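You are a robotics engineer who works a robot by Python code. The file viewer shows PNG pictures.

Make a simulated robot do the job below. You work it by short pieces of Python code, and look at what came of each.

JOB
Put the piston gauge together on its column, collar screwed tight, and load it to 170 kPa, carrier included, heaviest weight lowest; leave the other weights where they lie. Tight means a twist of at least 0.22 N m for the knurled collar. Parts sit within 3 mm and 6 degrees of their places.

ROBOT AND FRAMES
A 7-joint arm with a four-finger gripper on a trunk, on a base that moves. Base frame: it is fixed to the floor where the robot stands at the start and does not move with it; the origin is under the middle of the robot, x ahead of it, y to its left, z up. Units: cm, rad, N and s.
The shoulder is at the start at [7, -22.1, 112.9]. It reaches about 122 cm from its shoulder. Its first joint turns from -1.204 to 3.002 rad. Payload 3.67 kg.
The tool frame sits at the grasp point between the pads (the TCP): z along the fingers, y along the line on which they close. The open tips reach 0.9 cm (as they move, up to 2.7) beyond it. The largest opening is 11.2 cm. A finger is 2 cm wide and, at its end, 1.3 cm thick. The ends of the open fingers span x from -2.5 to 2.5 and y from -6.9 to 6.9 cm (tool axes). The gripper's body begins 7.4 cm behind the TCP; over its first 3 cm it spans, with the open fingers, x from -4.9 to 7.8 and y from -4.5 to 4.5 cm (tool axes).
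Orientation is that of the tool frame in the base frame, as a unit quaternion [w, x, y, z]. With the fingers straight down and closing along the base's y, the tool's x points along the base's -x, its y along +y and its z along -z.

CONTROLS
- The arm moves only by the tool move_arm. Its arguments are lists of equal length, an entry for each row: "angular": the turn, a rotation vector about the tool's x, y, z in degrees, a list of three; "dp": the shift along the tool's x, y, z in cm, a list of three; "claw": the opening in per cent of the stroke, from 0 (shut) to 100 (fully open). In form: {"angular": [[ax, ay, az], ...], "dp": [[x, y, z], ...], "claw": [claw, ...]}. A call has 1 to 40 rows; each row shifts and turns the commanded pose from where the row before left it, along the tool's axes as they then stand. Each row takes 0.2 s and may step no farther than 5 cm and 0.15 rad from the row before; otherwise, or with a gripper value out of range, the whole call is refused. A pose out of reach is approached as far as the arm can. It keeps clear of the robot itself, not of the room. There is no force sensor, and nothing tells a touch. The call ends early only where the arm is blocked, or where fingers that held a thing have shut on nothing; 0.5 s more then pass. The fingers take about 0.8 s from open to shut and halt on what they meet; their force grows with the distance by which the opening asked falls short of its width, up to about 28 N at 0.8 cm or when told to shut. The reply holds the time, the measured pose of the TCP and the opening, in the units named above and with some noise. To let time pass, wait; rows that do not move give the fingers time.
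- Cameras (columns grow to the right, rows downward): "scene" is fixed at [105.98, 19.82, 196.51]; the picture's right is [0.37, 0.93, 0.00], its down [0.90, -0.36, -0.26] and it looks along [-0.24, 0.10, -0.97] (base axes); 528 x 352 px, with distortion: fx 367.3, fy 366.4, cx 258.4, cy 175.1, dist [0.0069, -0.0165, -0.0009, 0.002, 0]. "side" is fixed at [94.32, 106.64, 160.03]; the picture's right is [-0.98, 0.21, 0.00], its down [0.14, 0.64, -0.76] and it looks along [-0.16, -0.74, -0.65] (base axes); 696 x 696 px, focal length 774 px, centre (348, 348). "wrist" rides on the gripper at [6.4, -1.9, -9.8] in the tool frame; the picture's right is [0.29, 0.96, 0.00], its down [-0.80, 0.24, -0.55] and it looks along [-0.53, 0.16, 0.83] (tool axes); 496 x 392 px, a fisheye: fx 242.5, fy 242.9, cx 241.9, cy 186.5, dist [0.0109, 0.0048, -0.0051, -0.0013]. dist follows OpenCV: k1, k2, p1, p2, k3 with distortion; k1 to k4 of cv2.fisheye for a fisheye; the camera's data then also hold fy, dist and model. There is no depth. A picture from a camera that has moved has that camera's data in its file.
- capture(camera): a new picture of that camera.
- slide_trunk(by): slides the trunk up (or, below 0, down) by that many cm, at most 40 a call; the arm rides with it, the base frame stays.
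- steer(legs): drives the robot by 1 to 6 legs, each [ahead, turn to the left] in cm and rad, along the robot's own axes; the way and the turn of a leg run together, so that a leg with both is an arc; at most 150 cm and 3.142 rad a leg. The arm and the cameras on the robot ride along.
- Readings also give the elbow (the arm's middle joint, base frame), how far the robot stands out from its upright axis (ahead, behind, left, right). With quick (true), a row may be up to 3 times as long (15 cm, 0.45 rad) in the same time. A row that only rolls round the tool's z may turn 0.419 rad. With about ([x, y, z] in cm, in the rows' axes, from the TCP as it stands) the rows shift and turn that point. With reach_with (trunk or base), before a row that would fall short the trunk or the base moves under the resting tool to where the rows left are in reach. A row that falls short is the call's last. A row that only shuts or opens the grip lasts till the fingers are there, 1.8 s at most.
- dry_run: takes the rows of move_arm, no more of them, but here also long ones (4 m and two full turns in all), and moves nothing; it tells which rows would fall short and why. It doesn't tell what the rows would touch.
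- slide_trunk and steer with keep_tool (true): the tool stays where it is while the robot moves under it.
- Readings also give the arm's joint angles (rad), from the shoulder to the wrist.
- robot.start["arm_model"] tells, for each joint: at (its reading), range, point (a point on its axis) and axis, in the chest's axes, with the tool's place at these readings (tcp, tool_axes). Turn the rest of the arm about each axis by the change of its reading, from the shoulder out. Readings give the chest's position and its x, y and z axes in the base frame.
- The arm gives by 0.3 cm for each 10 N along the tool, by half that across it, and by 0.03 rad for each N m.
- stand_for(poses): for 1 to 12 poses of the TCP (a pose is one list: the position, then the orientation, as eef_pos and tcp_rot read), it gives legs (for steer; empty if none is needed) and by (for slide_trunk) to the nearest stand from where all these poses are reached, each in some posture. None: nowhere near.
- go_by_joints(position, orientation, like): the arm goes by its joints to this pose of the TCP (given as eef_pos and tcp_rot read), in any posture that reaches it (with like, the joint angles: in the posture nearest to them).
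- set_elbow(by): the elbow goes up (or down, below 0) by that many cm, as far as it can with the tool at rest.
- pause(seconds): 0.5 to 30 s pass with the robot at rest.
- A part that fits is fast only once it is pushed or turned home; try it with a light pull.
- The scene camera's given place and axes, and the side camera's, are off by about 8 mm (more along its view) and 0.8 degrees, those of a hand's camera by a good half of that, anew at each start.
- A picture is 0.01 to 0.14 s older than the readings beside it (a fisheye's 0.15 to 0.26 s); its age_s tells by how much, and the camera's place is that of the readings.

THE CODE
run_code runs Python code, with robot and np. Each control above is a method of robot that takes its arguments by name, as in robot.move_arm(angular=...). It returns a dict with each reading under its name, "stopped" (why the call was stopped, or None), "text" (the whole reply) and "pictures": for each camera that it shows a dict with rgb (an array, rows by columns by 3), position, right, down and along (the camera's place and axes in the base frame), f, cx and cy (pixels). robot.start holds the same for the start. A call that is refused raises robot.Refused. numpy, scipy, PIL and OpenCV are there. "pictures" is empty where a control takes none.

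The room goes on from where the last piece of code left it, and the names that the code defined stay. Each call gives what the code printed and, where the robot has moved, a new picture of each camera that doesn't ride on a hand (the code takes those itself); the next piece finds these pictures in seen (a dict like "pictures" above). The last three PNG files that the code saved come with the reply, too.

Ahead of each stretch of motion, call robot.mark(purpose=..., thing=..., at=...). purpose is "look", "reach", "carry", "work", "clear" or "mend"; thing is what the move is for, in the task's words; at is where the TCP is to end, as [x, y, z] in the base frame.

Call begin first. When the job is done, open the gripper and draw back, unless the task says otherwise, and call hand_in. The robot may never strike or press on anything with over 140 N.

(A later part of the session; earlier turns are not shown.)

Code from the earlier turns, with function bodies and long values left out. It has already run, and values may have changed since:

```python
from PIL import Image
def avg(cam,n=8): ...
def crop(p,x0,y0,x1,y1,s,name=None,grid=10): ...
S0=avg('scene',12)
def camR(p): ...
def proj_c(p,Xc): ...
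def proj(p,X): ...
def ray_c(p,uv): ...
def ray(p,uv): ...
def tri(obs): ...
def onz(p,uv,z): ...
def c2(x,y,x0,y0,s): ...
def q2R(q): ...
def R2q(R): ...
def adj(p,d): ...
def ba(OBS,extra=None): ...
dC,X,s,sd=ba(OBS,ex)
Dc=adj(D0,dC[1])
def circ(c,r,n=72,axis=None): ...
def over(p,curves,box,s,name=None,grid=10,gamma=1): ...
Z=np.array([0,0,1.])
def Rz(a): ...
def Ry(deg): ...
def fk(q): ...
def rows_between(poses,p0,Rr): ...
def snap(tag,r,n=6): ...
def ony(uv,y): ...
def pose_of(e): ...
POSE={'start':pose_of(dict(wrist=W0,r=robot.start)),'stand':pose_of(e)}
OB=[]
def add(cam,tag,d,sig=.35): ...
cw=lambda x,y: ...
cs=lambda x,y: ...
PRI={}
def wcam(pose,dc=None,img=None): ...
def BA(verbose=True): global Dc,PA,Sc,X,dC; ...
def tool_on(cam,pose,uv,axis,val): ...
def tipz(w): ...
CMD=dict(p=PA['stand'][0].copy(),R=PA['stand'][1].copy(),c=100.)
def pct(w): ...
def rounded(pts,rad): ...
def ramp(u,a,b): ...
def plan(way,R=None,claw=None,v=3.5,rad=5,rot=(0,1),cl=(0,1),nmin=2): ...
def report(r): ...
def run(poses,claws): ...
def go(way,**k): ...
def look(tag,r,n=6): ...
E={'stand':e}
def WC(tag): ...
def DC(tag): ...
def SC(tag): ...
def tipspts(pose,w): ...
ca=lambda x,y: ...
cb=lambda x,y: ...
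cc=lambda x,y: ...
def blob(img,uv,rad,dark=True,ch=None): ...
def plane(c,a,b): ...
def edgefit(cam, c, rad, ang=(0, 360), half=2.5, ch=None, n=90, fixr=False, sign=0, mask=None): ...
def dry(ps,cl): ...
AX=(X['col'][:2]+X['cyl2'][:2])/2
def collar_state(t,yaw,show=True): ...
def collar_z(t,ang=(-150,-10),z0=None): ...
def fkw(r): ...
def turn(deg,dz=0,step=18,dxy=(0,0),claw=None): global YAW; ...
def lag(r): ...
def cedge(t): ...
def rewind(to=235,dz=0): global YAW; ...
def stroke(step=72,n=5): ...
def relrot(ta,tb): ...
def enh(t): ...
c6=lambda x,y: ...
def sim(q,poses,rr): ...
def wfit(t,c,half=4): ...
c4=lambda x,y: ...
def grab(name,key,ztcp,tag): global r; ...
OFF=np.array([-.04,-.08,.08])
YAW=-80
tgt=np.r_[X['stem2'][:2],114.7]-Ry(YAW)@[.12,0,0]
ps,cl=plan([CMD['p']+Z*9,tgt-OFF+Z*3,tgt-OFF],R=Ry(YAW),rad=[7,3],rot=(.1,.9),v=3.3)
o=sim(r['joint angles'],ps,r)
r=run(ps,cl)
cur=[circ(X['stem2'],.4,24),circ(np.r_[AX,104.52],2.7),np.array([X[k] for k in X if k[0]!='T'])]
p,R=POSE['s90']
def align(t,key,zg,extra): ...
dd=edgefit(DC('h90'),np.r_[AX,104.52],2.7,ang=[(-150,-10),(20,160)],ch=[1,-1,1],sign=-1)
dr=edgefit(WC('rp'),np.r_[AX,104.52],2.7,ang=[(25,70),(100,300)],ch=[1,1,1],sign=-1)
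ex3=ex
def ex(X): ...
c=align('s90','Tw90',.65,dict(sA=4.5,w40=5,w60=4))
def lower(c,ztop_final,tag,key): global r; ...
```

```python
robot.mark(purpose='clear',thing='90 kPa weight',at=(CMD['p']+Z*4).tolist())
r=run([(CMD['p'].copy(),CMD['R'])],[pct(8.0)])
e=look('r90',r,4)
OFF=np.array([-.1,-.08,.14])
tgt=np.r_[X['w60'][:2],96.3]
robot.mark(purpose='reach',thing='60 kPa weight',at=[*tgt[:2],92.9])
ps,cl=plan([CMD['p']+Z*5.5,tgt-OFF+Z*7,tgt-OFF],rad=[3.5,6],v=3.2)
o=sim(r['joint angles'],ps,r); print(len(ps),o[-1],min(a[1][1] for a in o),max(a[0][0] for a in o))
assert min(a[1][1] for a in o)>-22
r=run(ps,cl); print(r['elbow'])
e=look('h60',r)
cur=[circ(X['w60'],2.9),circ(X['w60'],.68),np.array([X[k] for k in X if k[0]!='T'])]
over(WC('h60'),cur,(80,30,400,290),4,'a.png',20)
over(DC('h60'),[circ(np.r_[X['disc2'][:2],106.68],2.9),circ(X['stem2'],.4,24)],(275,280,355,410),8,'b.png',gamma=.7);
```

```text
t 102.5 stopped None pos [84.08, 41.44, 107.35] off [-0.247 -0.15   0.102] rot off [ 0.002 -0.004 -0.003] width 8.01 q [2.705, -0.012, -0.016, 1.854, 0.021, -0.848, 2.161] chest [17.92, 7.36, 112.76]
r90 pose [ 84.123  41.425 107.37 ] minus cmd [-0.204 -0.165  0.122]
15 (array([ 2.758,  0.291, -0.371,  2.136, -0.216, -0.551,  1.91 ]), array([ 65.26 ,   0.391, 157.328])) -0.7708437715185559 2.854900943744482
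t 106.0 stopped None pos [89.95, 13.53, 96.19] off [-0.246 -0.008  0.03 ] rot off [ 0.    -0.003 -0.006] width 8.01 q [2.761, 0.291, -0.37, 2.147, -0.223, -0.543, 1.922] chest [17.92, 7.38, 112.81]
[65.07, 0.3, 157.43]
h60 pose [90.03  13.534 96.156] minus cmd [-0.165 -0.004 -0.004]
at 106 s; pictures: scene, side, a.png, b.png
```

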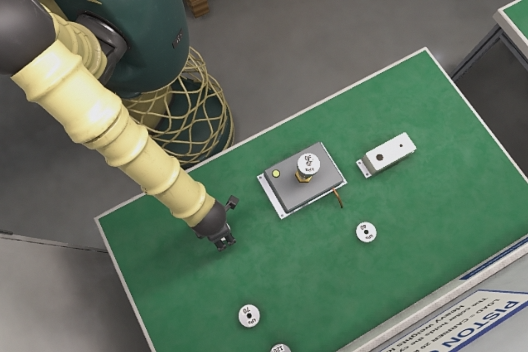

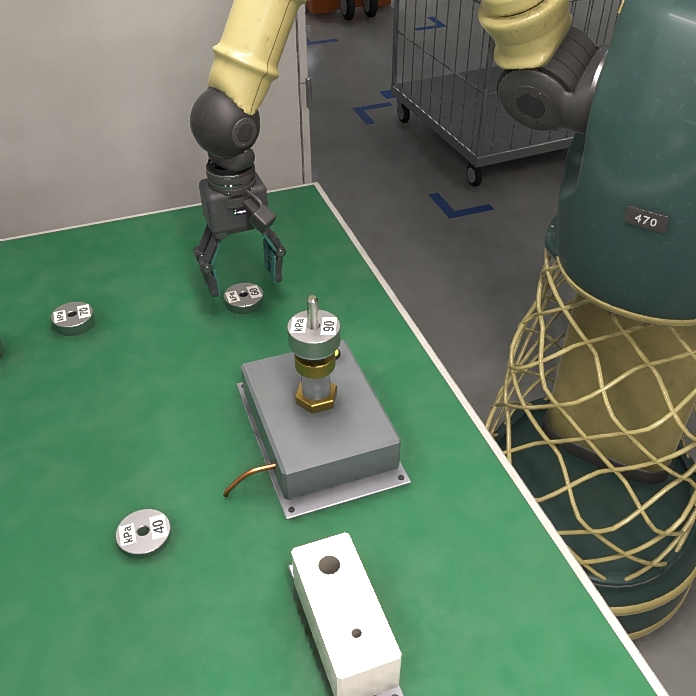

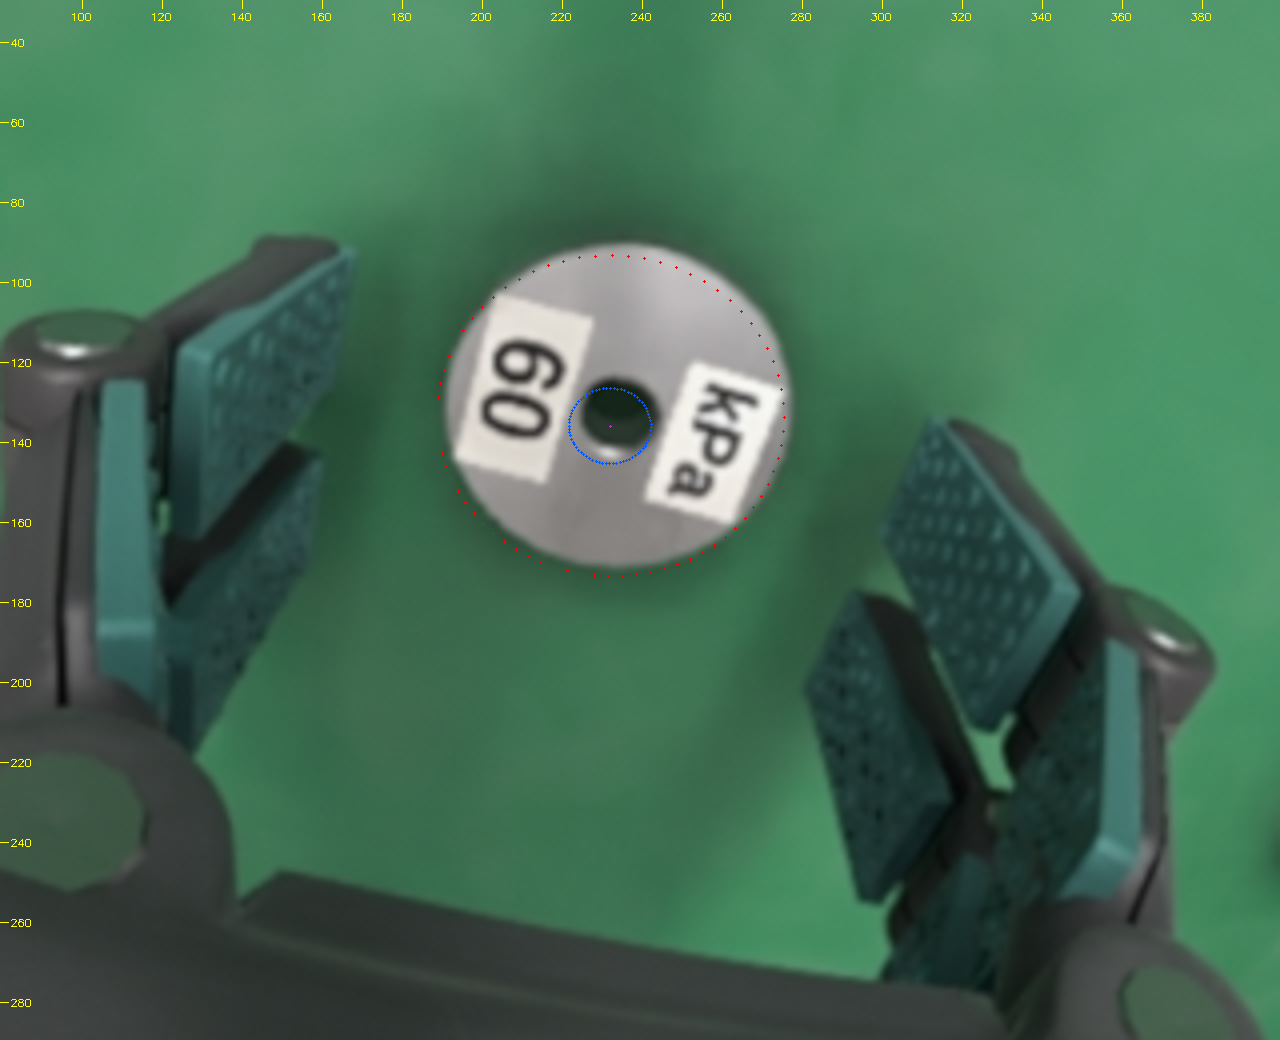

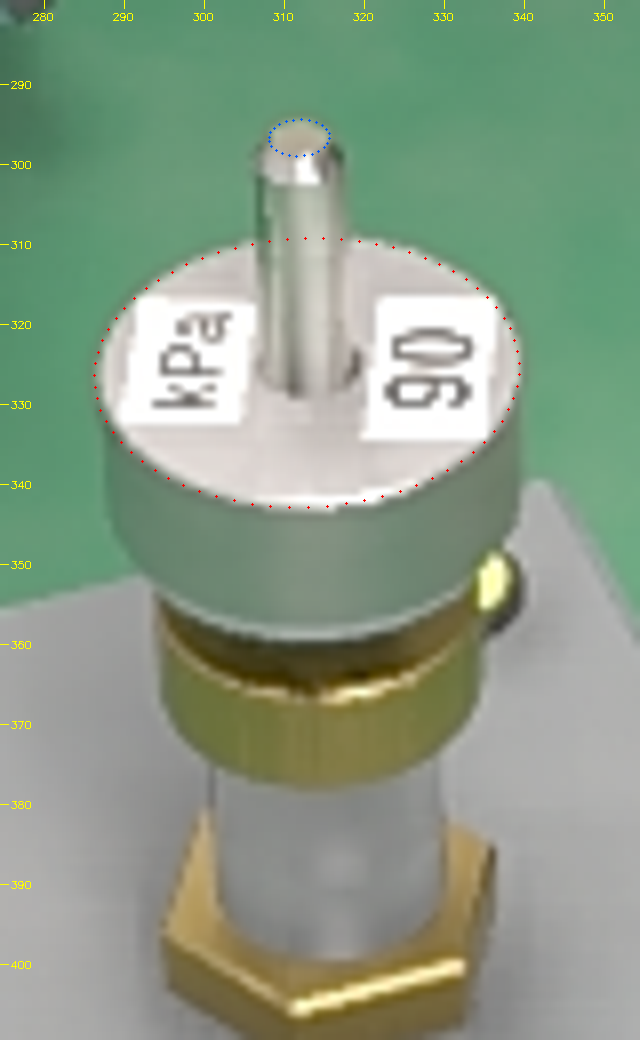

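```python
c_=wfit('h60',X['w60']);print(c_,X['w60'])
print([edgefit(DC(t),X['w60'],2.9,ch=[1,-1,1],sign=-1) for t in('hcollar2','h60')])
add('wrist','h60',dict(w60=proj(WC('h60'),c_[0])[0]),.35)
BA(False); print(X['w60'],PA['h60'][0])
grab('60 kPa weight','w60',92.85,'60')
```

```text
(array([90.137, 13.676, 91.394]), np.float64(2.878), np.float64(0.013)) [90.096 13.458 91.394]
[(array([90.128, 13.501, 91.394]), np.float64(2.904), np.float64(0.053)), (array([90.139, 13.491, 91.394]), np.float64(2.897), np.float64(0.033))]
[90.124 13.58  91.392] [90.017 13.469 96.172]
t 106.8 stopped None pos [90.03, 13.63, 92.82] off [-0.237 -0.023  0.021] rot off [ 0.    -0.003 -0.003] width 7.01 q [2.698, 0.302, -0.365, 2.15, -0.216, -0.478, 1.916] chest [17.91, 7.35, 112.81]
a60 pose [90.084 13.643 92.766] minus cmd [-0.183 -0.01  -0.033]
(array([90.145, 13.606, 91.392]), np.float64(2.874), np.float64(0.016)) [ 0.061 -0.036 -1.374]
t 107.3 stopped None pos [89.99, 13.57, 92.86] off [-0.277 -0.083  0.061] rot off [ 0.    -0.003 -0.003] width 5.64 q [2.7, 0.304, -0.365, 2.149, -0.216, -0.48, 1.916] chest [17.93, 7.35, 112.81]
g60 pose [90.008 13.598 92.895] minus cmd [-0.259 -0.054  0.096]
(array([89.996, 13.524, 91.392]), np.float64(2.888), np.float64(0.015)) [-0.071 -0.027  1.503]
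at 107 s; pictures: scene, side, a.png
```

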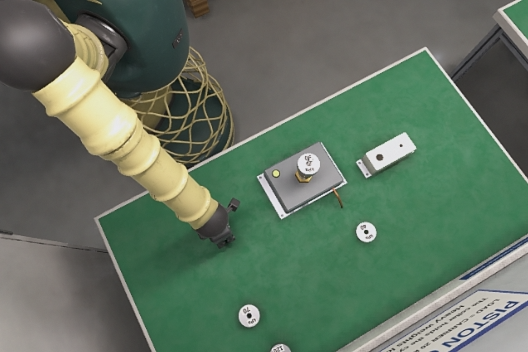

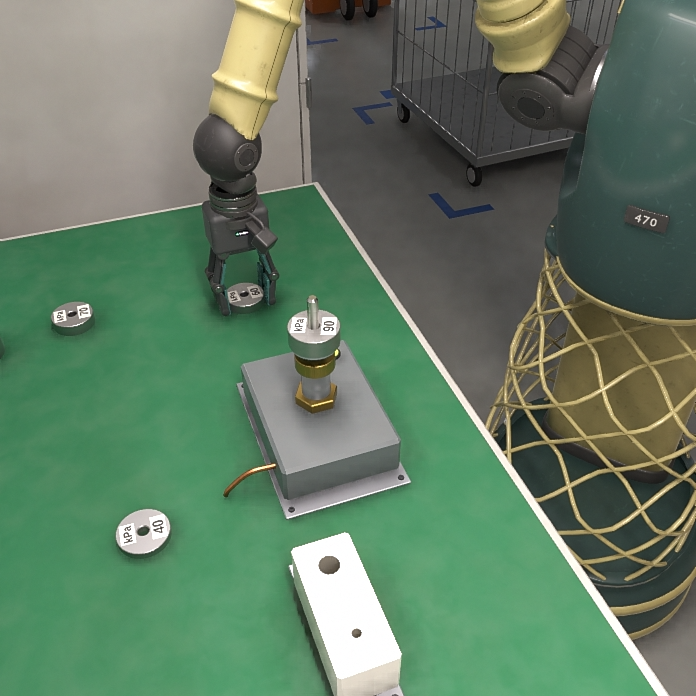

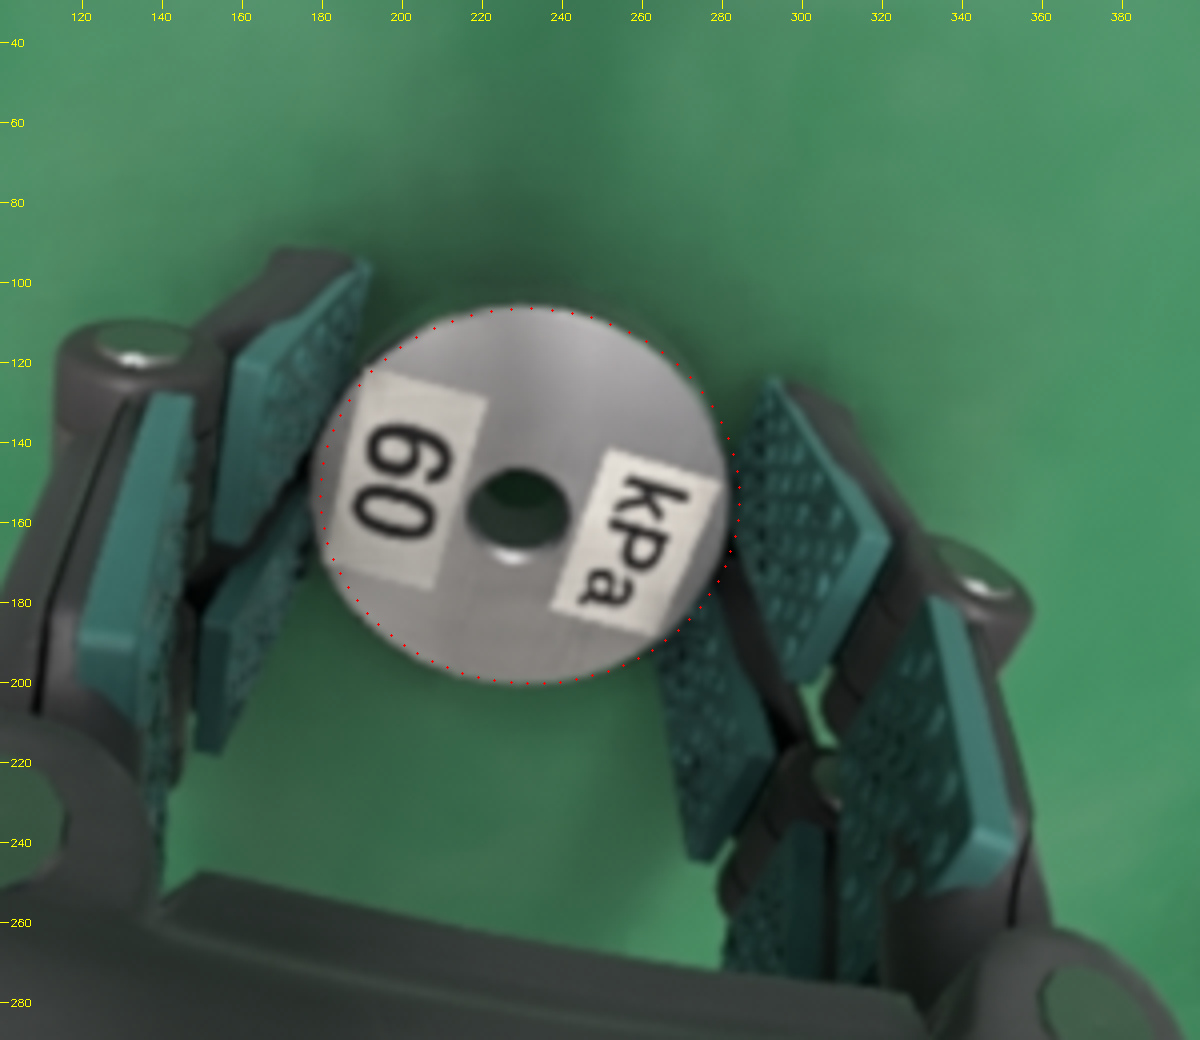

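```python
OFF=np.array([-.14,-.11,.13])
tgt=np.r_[X['stem2'][:2],114.7]-Ry(YAW)@[-.05,-.02,0]
robot.mark(purpose='carry',thing='60 kPa weight',at=[*tgt[:2],109.6])
ps,cl=plan([CMD['p']+Z*15,tgt-OFF+Z*3,tgt-OFF],rad=[11,3],v=3.2)
o=sim(r['joint angles'],ps,r); print(len(ps),o[-1],min(a[1][1] for a in o),max(a[0][0] for a in o))
assert min(a[1][1] for a in o)>-22
assert all(p[2]>114.3 for p,_ in ps if np.hypot(*(p[:2]-AX))<6.5)
r=run(ps,cl)
e=look('s60',r,8)
c=align('s60','Tw60',1.5,dict(sA=4.5,w40=5))
cur=[circ(X['stem2'],.4,24),circ(X['disc2'],2.7),circ(np.r_[X['disc2'][:2],106.68],2.9),np.array([X[k] for k in X if k[0]!='T'])]
over(WC('s60'),cur+[circ(c,2.9)],(120,0,420,260),4,'a.png',20)
over(DC('s60'),cur+[circ(c,2.9),circ(c-1.45*Z,2.9)],(255,190,375,380),6,'b.png',gamma=.7);
```

```text
17 (array([ 2.771, -0.02 , -0.025,  1.781,  0.033, -0.991,  2.146]), array([ 53.579,  12.936, 159.963])) -1.1546627164458663 2.900741219280723
t 111.1 stopped None pos [84.25, 41.61, 114.91] off [-0.116 -0.12   0.34 ] rot off [ 0.    -0.003 -0.003] width 5.64 q [2.779, -0.023, -0.026, 1.787, 0.035, -0.99, 2.149] chest [17.89, 7.39, 112.82]
s60 pose [ 84.279  41.595 114.85 ] minus cmd [-0.087 -0.135  0.28 ]
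(array([ 84.282,  41.522, 113.35 ]), np.float64(2.887), np.float64(0.014)) (array([ 84.267,  41.693, 113.35 ]), np.float64(2.93), np.float64(0.022))
disc (array([ 84.434,  41.454, 104.52 ]), 2.7, np.float64(0.029))
pose [ 84.218  41.614 114.841] [-0.062  0.019 -0.009] in tool [-0.143 -0.003  1.641] centre [ 84.244  41.474 113.2  ] stem [ 84.231  41.561 110.631] disc [ 84.27   41.551 104.523]
radius check (array([ 84.245,  41.472, 113.2  ]), np.float64(2.921), np.float64(0.014))
at 111 s; pictures: scene, side, a.png, b.png
```

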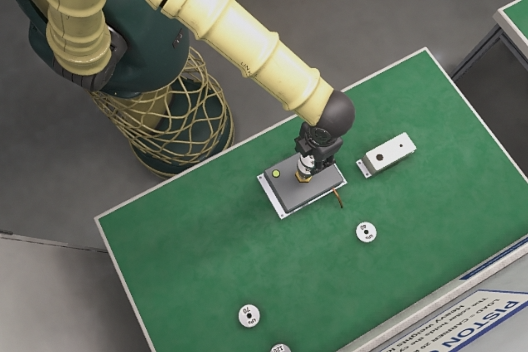

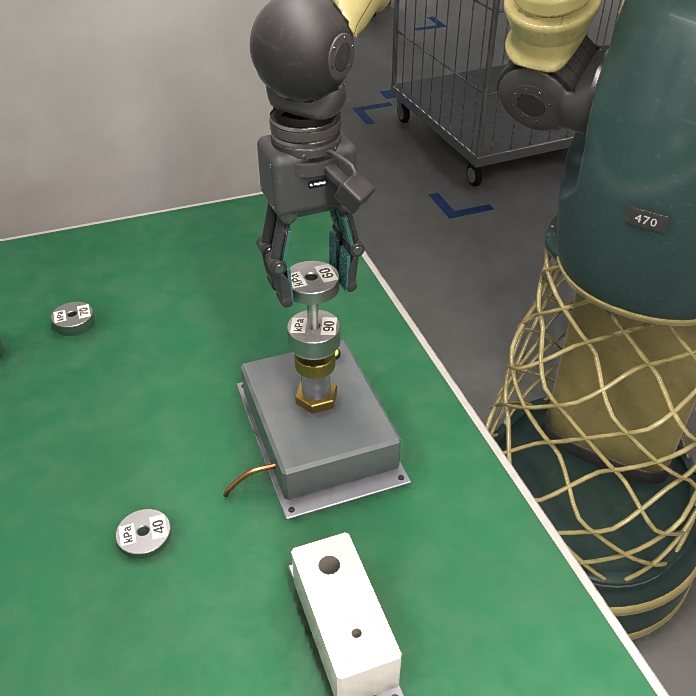

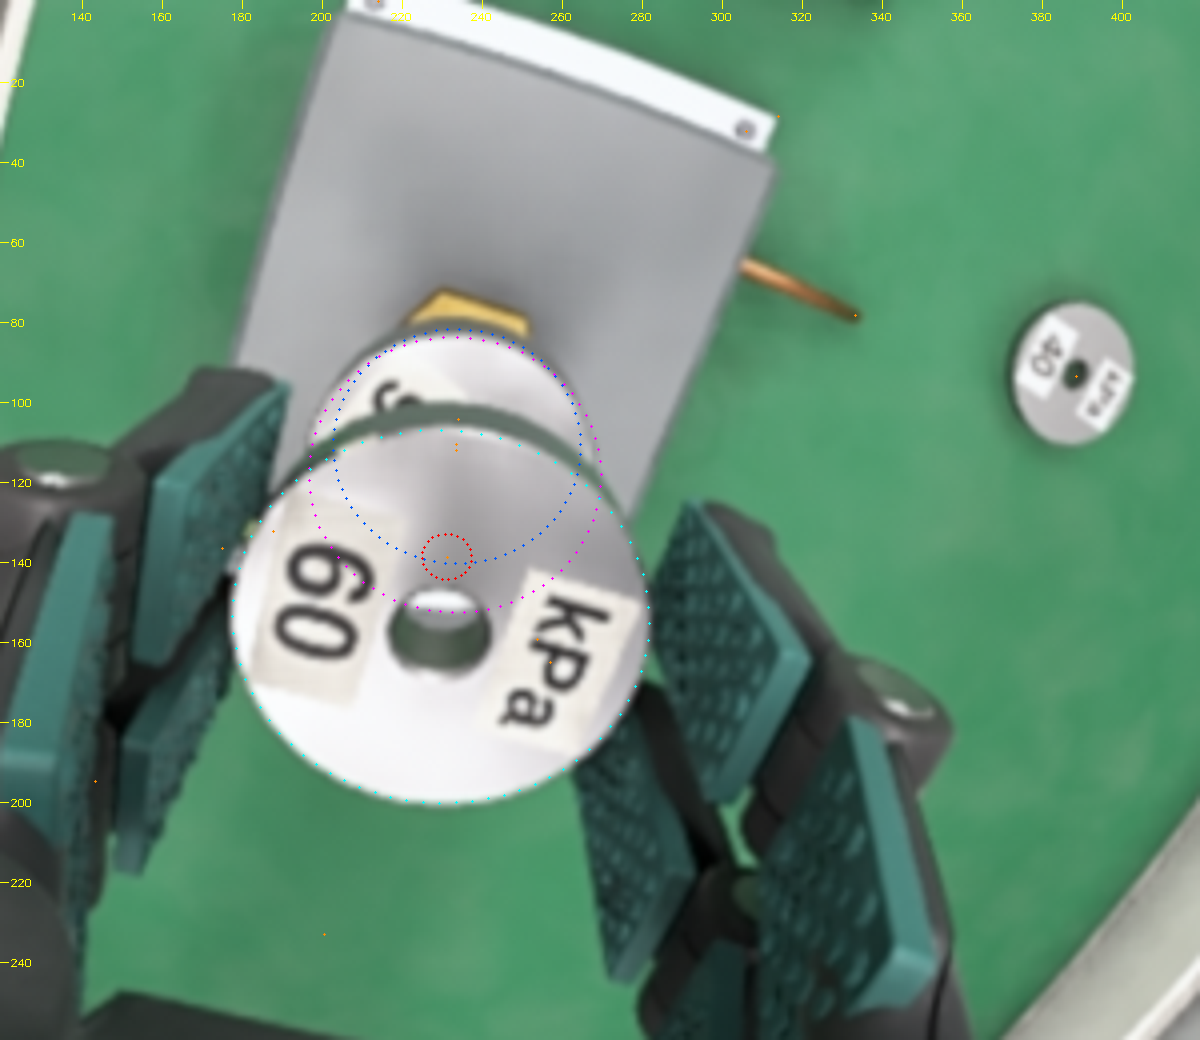

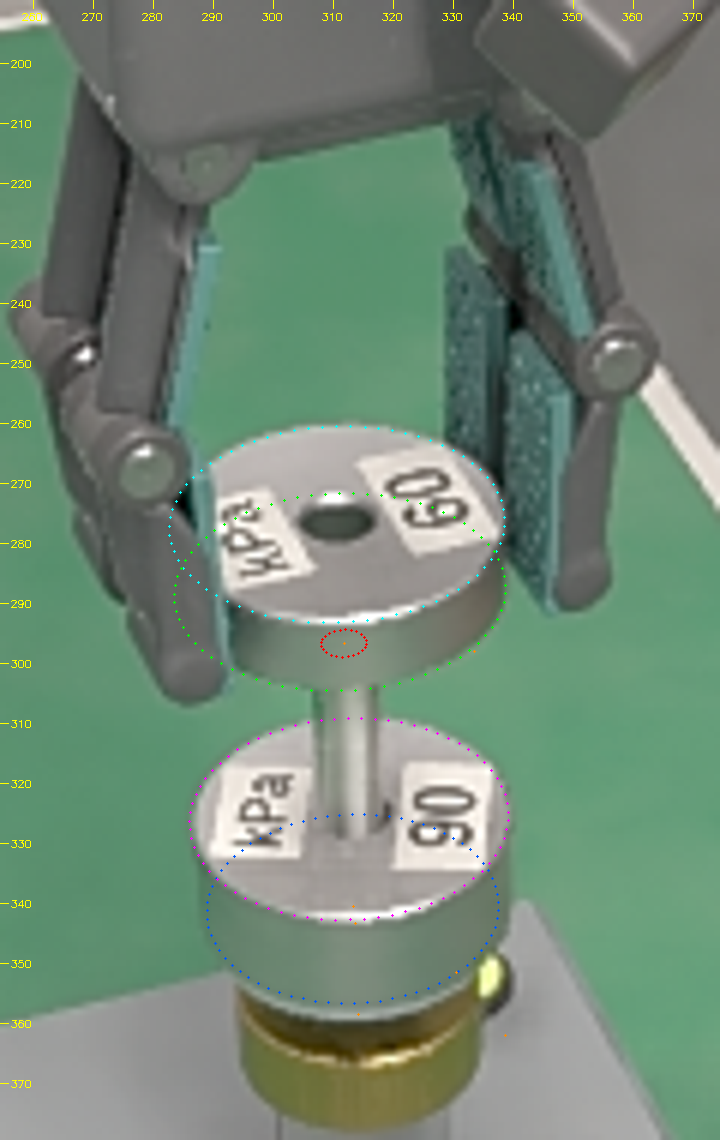

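```python
OB[:]=[o for o in OB if not(o[1]=='s60' and o[2]=='disc2')]
add('side','s60',dict(TpivP2=c2(201,162,255,190,6)),.5)
top=np.r_[AX,106.68]
a=edgefit(WC('s60'),top,2.89,ch=[1,1,1],sign=-1,ang=(20,165),fixr=True,half=3); b=edgefit(DC('h60'),top,2.89,ch=[1,1,1],sign=-1,half=2.5); c3=edgefit(WC('r90'),top,2.89,ch=[1,1,1],sign=-1,half=5); print(a,b,c3)
add('wrist','s60',dict(top90=proj(WC('s60'),a[0])[0]),.35); add('side',None,dict(top90=proj(Dc,b[0])[0]),.3); add('wrist','r90',dict(top90=proj(WC('r90'),c3[0])[0]),.35); X['top90']=top
PRI['Tw60']=(np.array([-.05,0,1.5]),np.array([.3,.3,.08]))
ex4=ex
def ex(X): return ex4({k:v for k,v in X.items() if k!='Tw60'})
BA(False); p,R=PA['s60']; c=p+R@X['Tw60']; print(p,X['Tw60'],c,X['stem2'],X['top90'],X['disc2'])
```

```text
(array([ 84.158,  41.551, 106.68 ]), 2.89, np.float64(0.023)) (array([ 84.196,  41.534, 106.68 ]), np.float64(2.881), np.float64(0.027)) (array([ 84.217,  41.56 , 106.68 ]), np.float64(2.861), np.float64(0.017))
[ 84.275  41.609 114.832] [-0.087 -0.016  1.55 ] [ 84.277  41.522 113.281] [ 84.219  41.562 110.631] [ 84.208  41.562 106.706] [ 84.245  41.564 104.505]
at 111 s; pictures: none, as the robot has not moved
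```

```python
lower(c,106.70+1.45,'60','Tw60')
```

```text
t 112.9 stopped None pos [84.16, 41.71, 112.36] off [-0.148 -0.06   0.09 ] rot off [ 0.    -0.003 -0.003] width 5.64 q [2.758, -0.017, -0.017, 1.81, 0.026, -0.946, 2.157] chest [18.09, 7.46, 112.73]
i60 pose [ 84.187  41.716 112.378] minus cmd [-0.121 -0.054  0.108]
shift in hand [-0.008  0.007  0.   ] (np.float64(2.899), np.float64(0.016))
t 114.3 stopped None pos [84.33, 41.63, 109.78] off [ 0.022 -0.14   0.3  ] rot off [ 0.    -0.003 -0.006] width 5.64 q [2.728, -0.021, -0.021, 1.829, 0.033, -0.897, 2.152] chest [18.09, 7.44, 112.74]
d60 pose [ 84.278  41.638 109.794] minus cmd [-0.03  -0.133  0.314]
top [ 84.279  41.55  108.244]
at 114 s; pictures: scene, side, b.png, a.png
```

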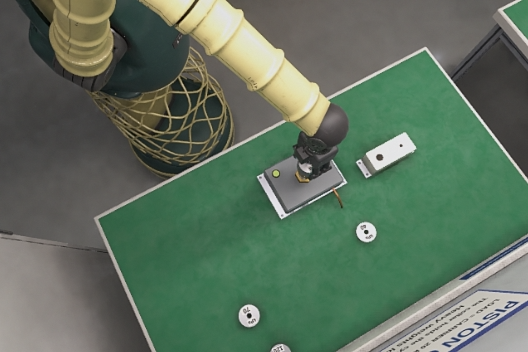

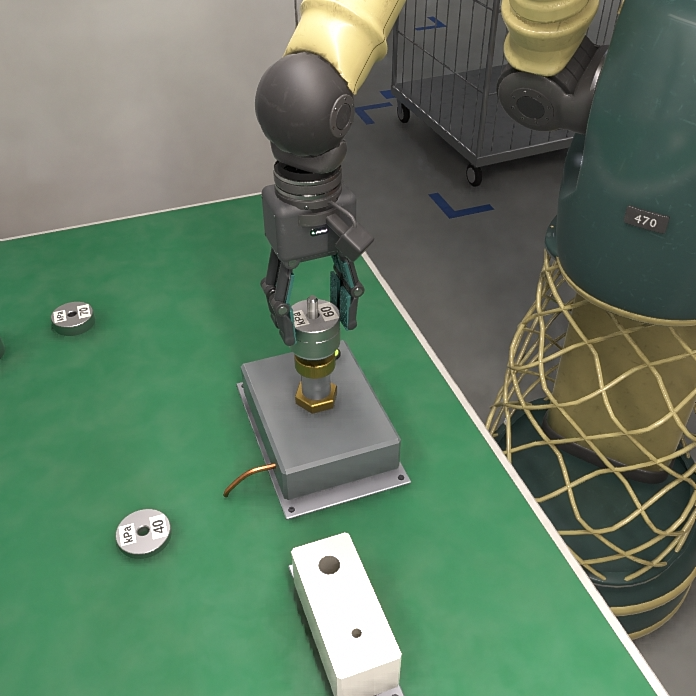

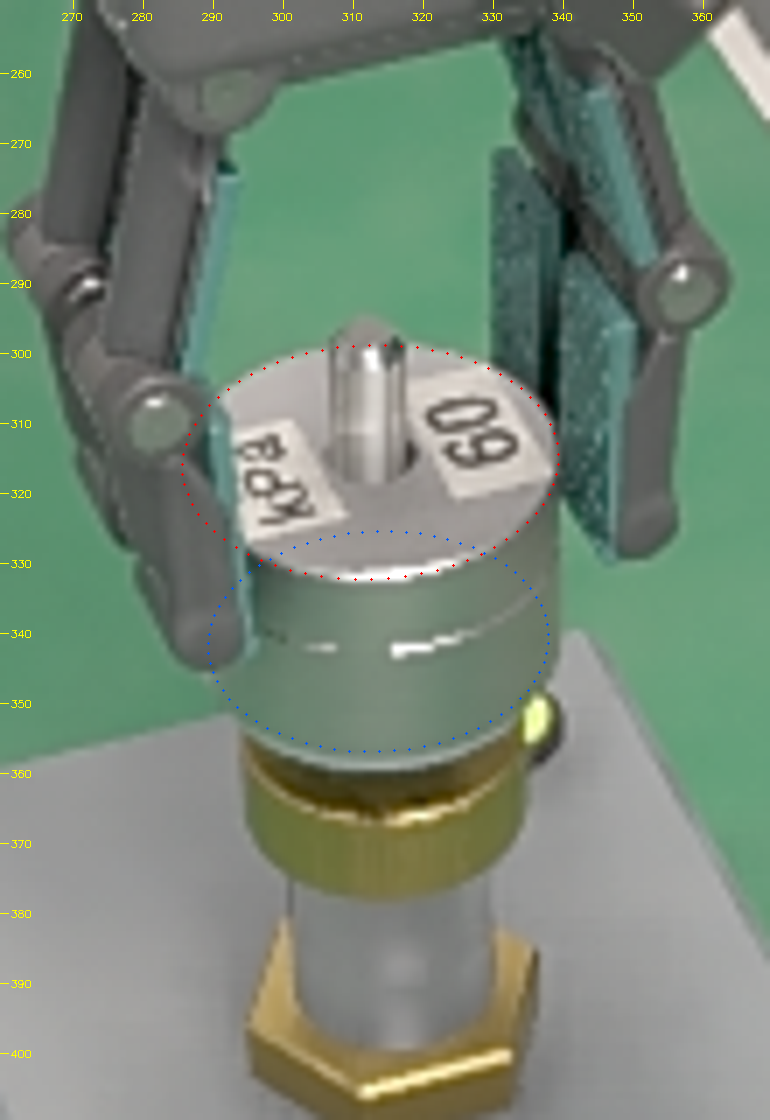

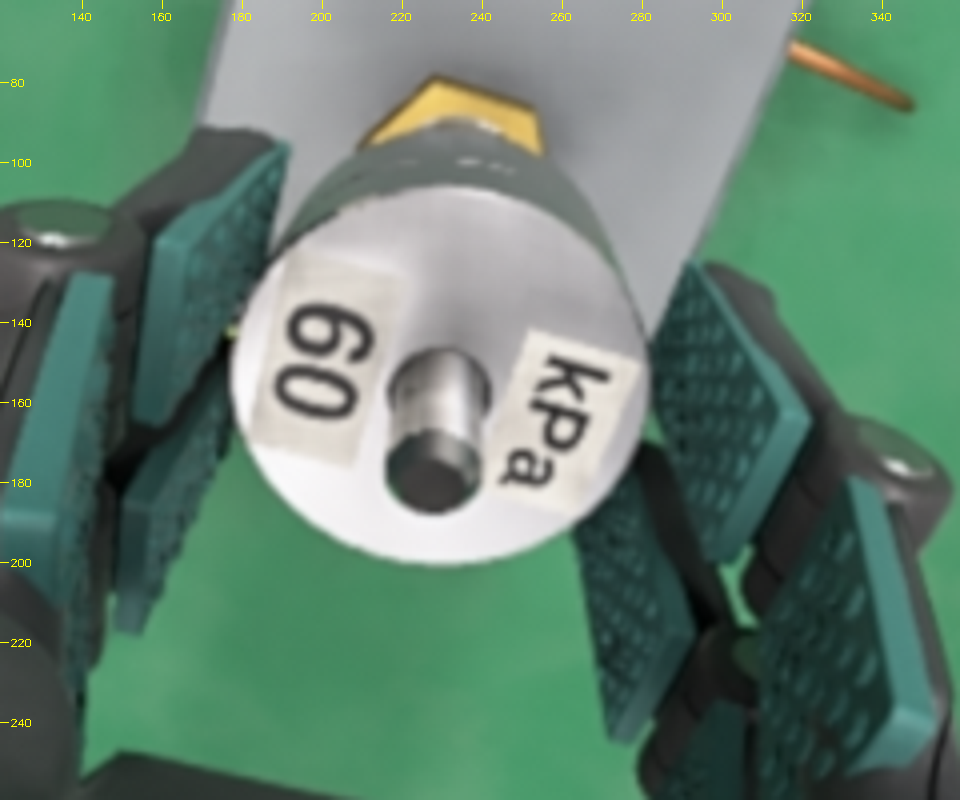

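```python
end=CMD['p']+[-9,2,15]
robot.mark(purpose='clear',thing='60 kPa weight',at=end.tolist())
p0=CMD['p'].copy(); c0=CMD['c']; CMD['c']=pct(8)
ps,cl=plan([p0+Z*8,end],claw=100,rad=3,cl=(0,.5),v=3); CMD['c']=c0
o=sim(r['joint angles'],ps,r); print(o[-1])
r=run([(p0,CMD['R'])]+ps,[pct(8)]+cl)
e=look('end',r,8)
print('60 top',edgefit(DC('end'),np.r_[AX,108.15],2.89,ch=[1,1,1],sign=-1),'collar edges',cedge('end'),cedge('hp2'))
over(DC('end'),[circ(np.r_[AX,108.15],2.9),circ(X['stem2'],.4,24)],(270,280,360,420),7,'b.png',gamma=.8)
Image.fromarray(np.vstack([crop(S0,150,110,450,352,3,None,0),crop(e['scene'],150,110,450,352,3,None,0)])).save('a.png')
```

```text
(array([ 2.941, -0.095,  0.063,  1.782,  0.088, -1.154,  2.225]), array([ 44.865,  10.136, 162.725]))
t 117.0 stopped None pos [75.09, 43.69, 124.61] off [-0.218 -0.08   0.13 ] rot off [ 0.005 -0.004 -0.006] width 11.17 q [2.944, -0.098, 0.061, 1.787, 0.089, -1.147, 2.227] chest [18.12, 7.41, 112.86]
end pose [ 75.168  43.628 124.55 ] minus cmd [-0.14  -0.142  0.07 ]
60 top (array([ 84.233,  41.521, 108.15 ]), np.float64(2.886), np.float64(0.03)) collar edges (np.float64(358.2), np.float64(360.0), np.float64(378.1)) (np.float64(350.0), np.float64(367.6), np.float64(378.1))
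at 117 s; pictures: scene, side, b.png, a.png
```

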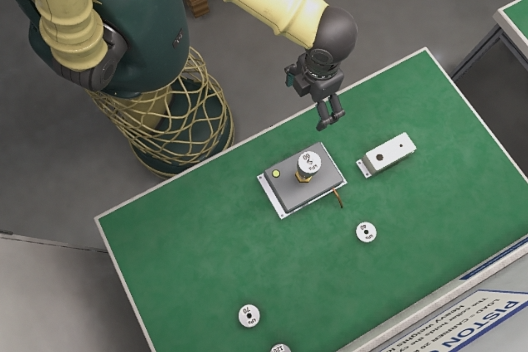

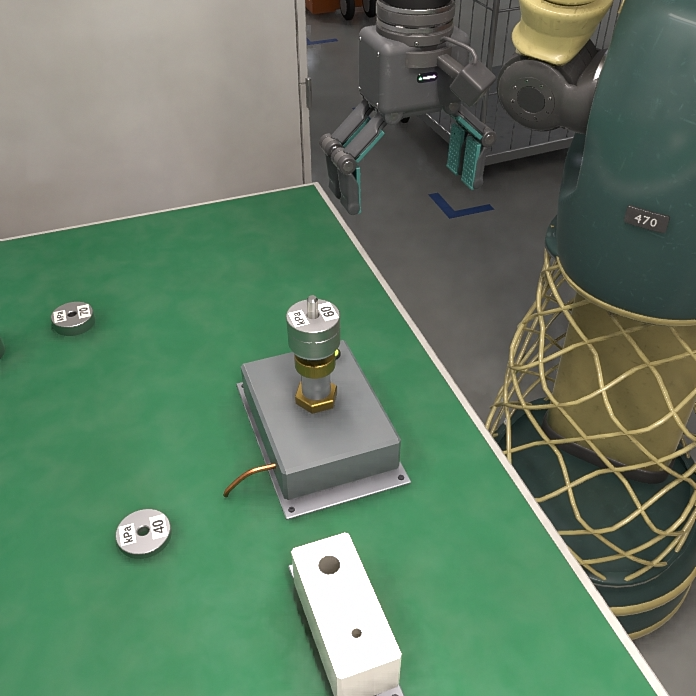

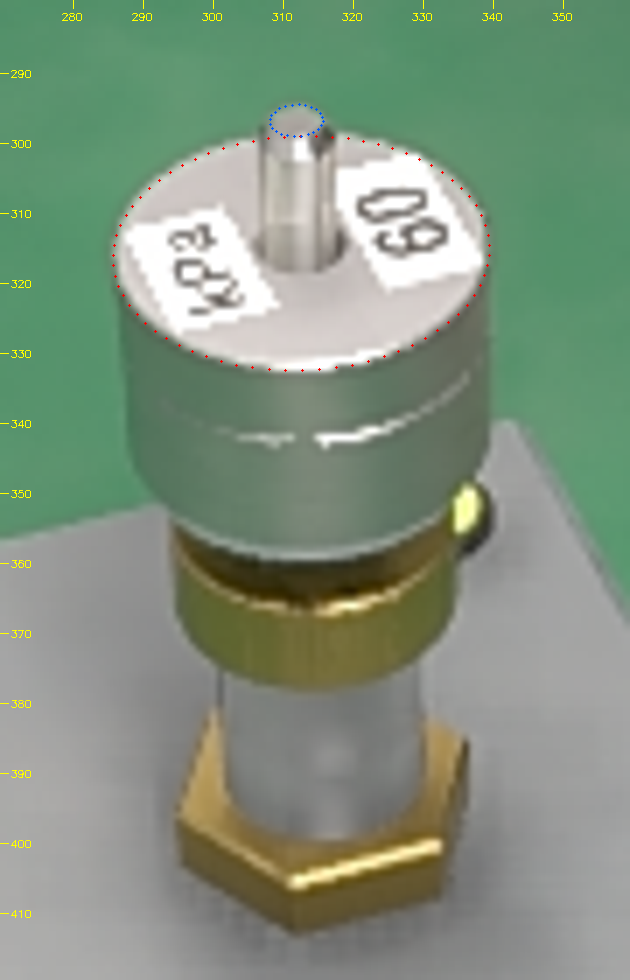

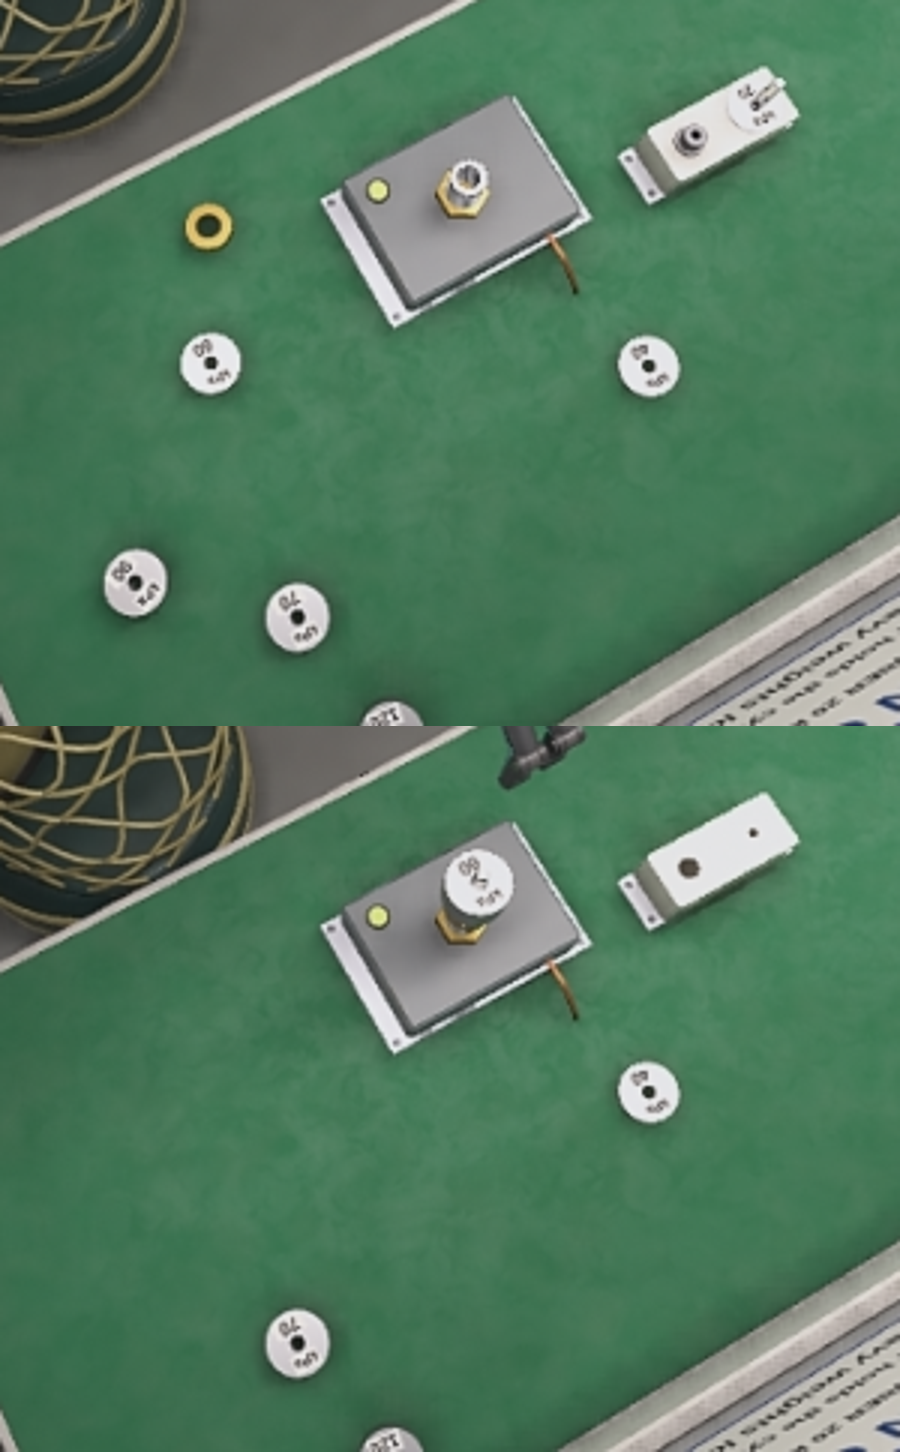

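Request:
hand_in()

```text
Handed in.
```

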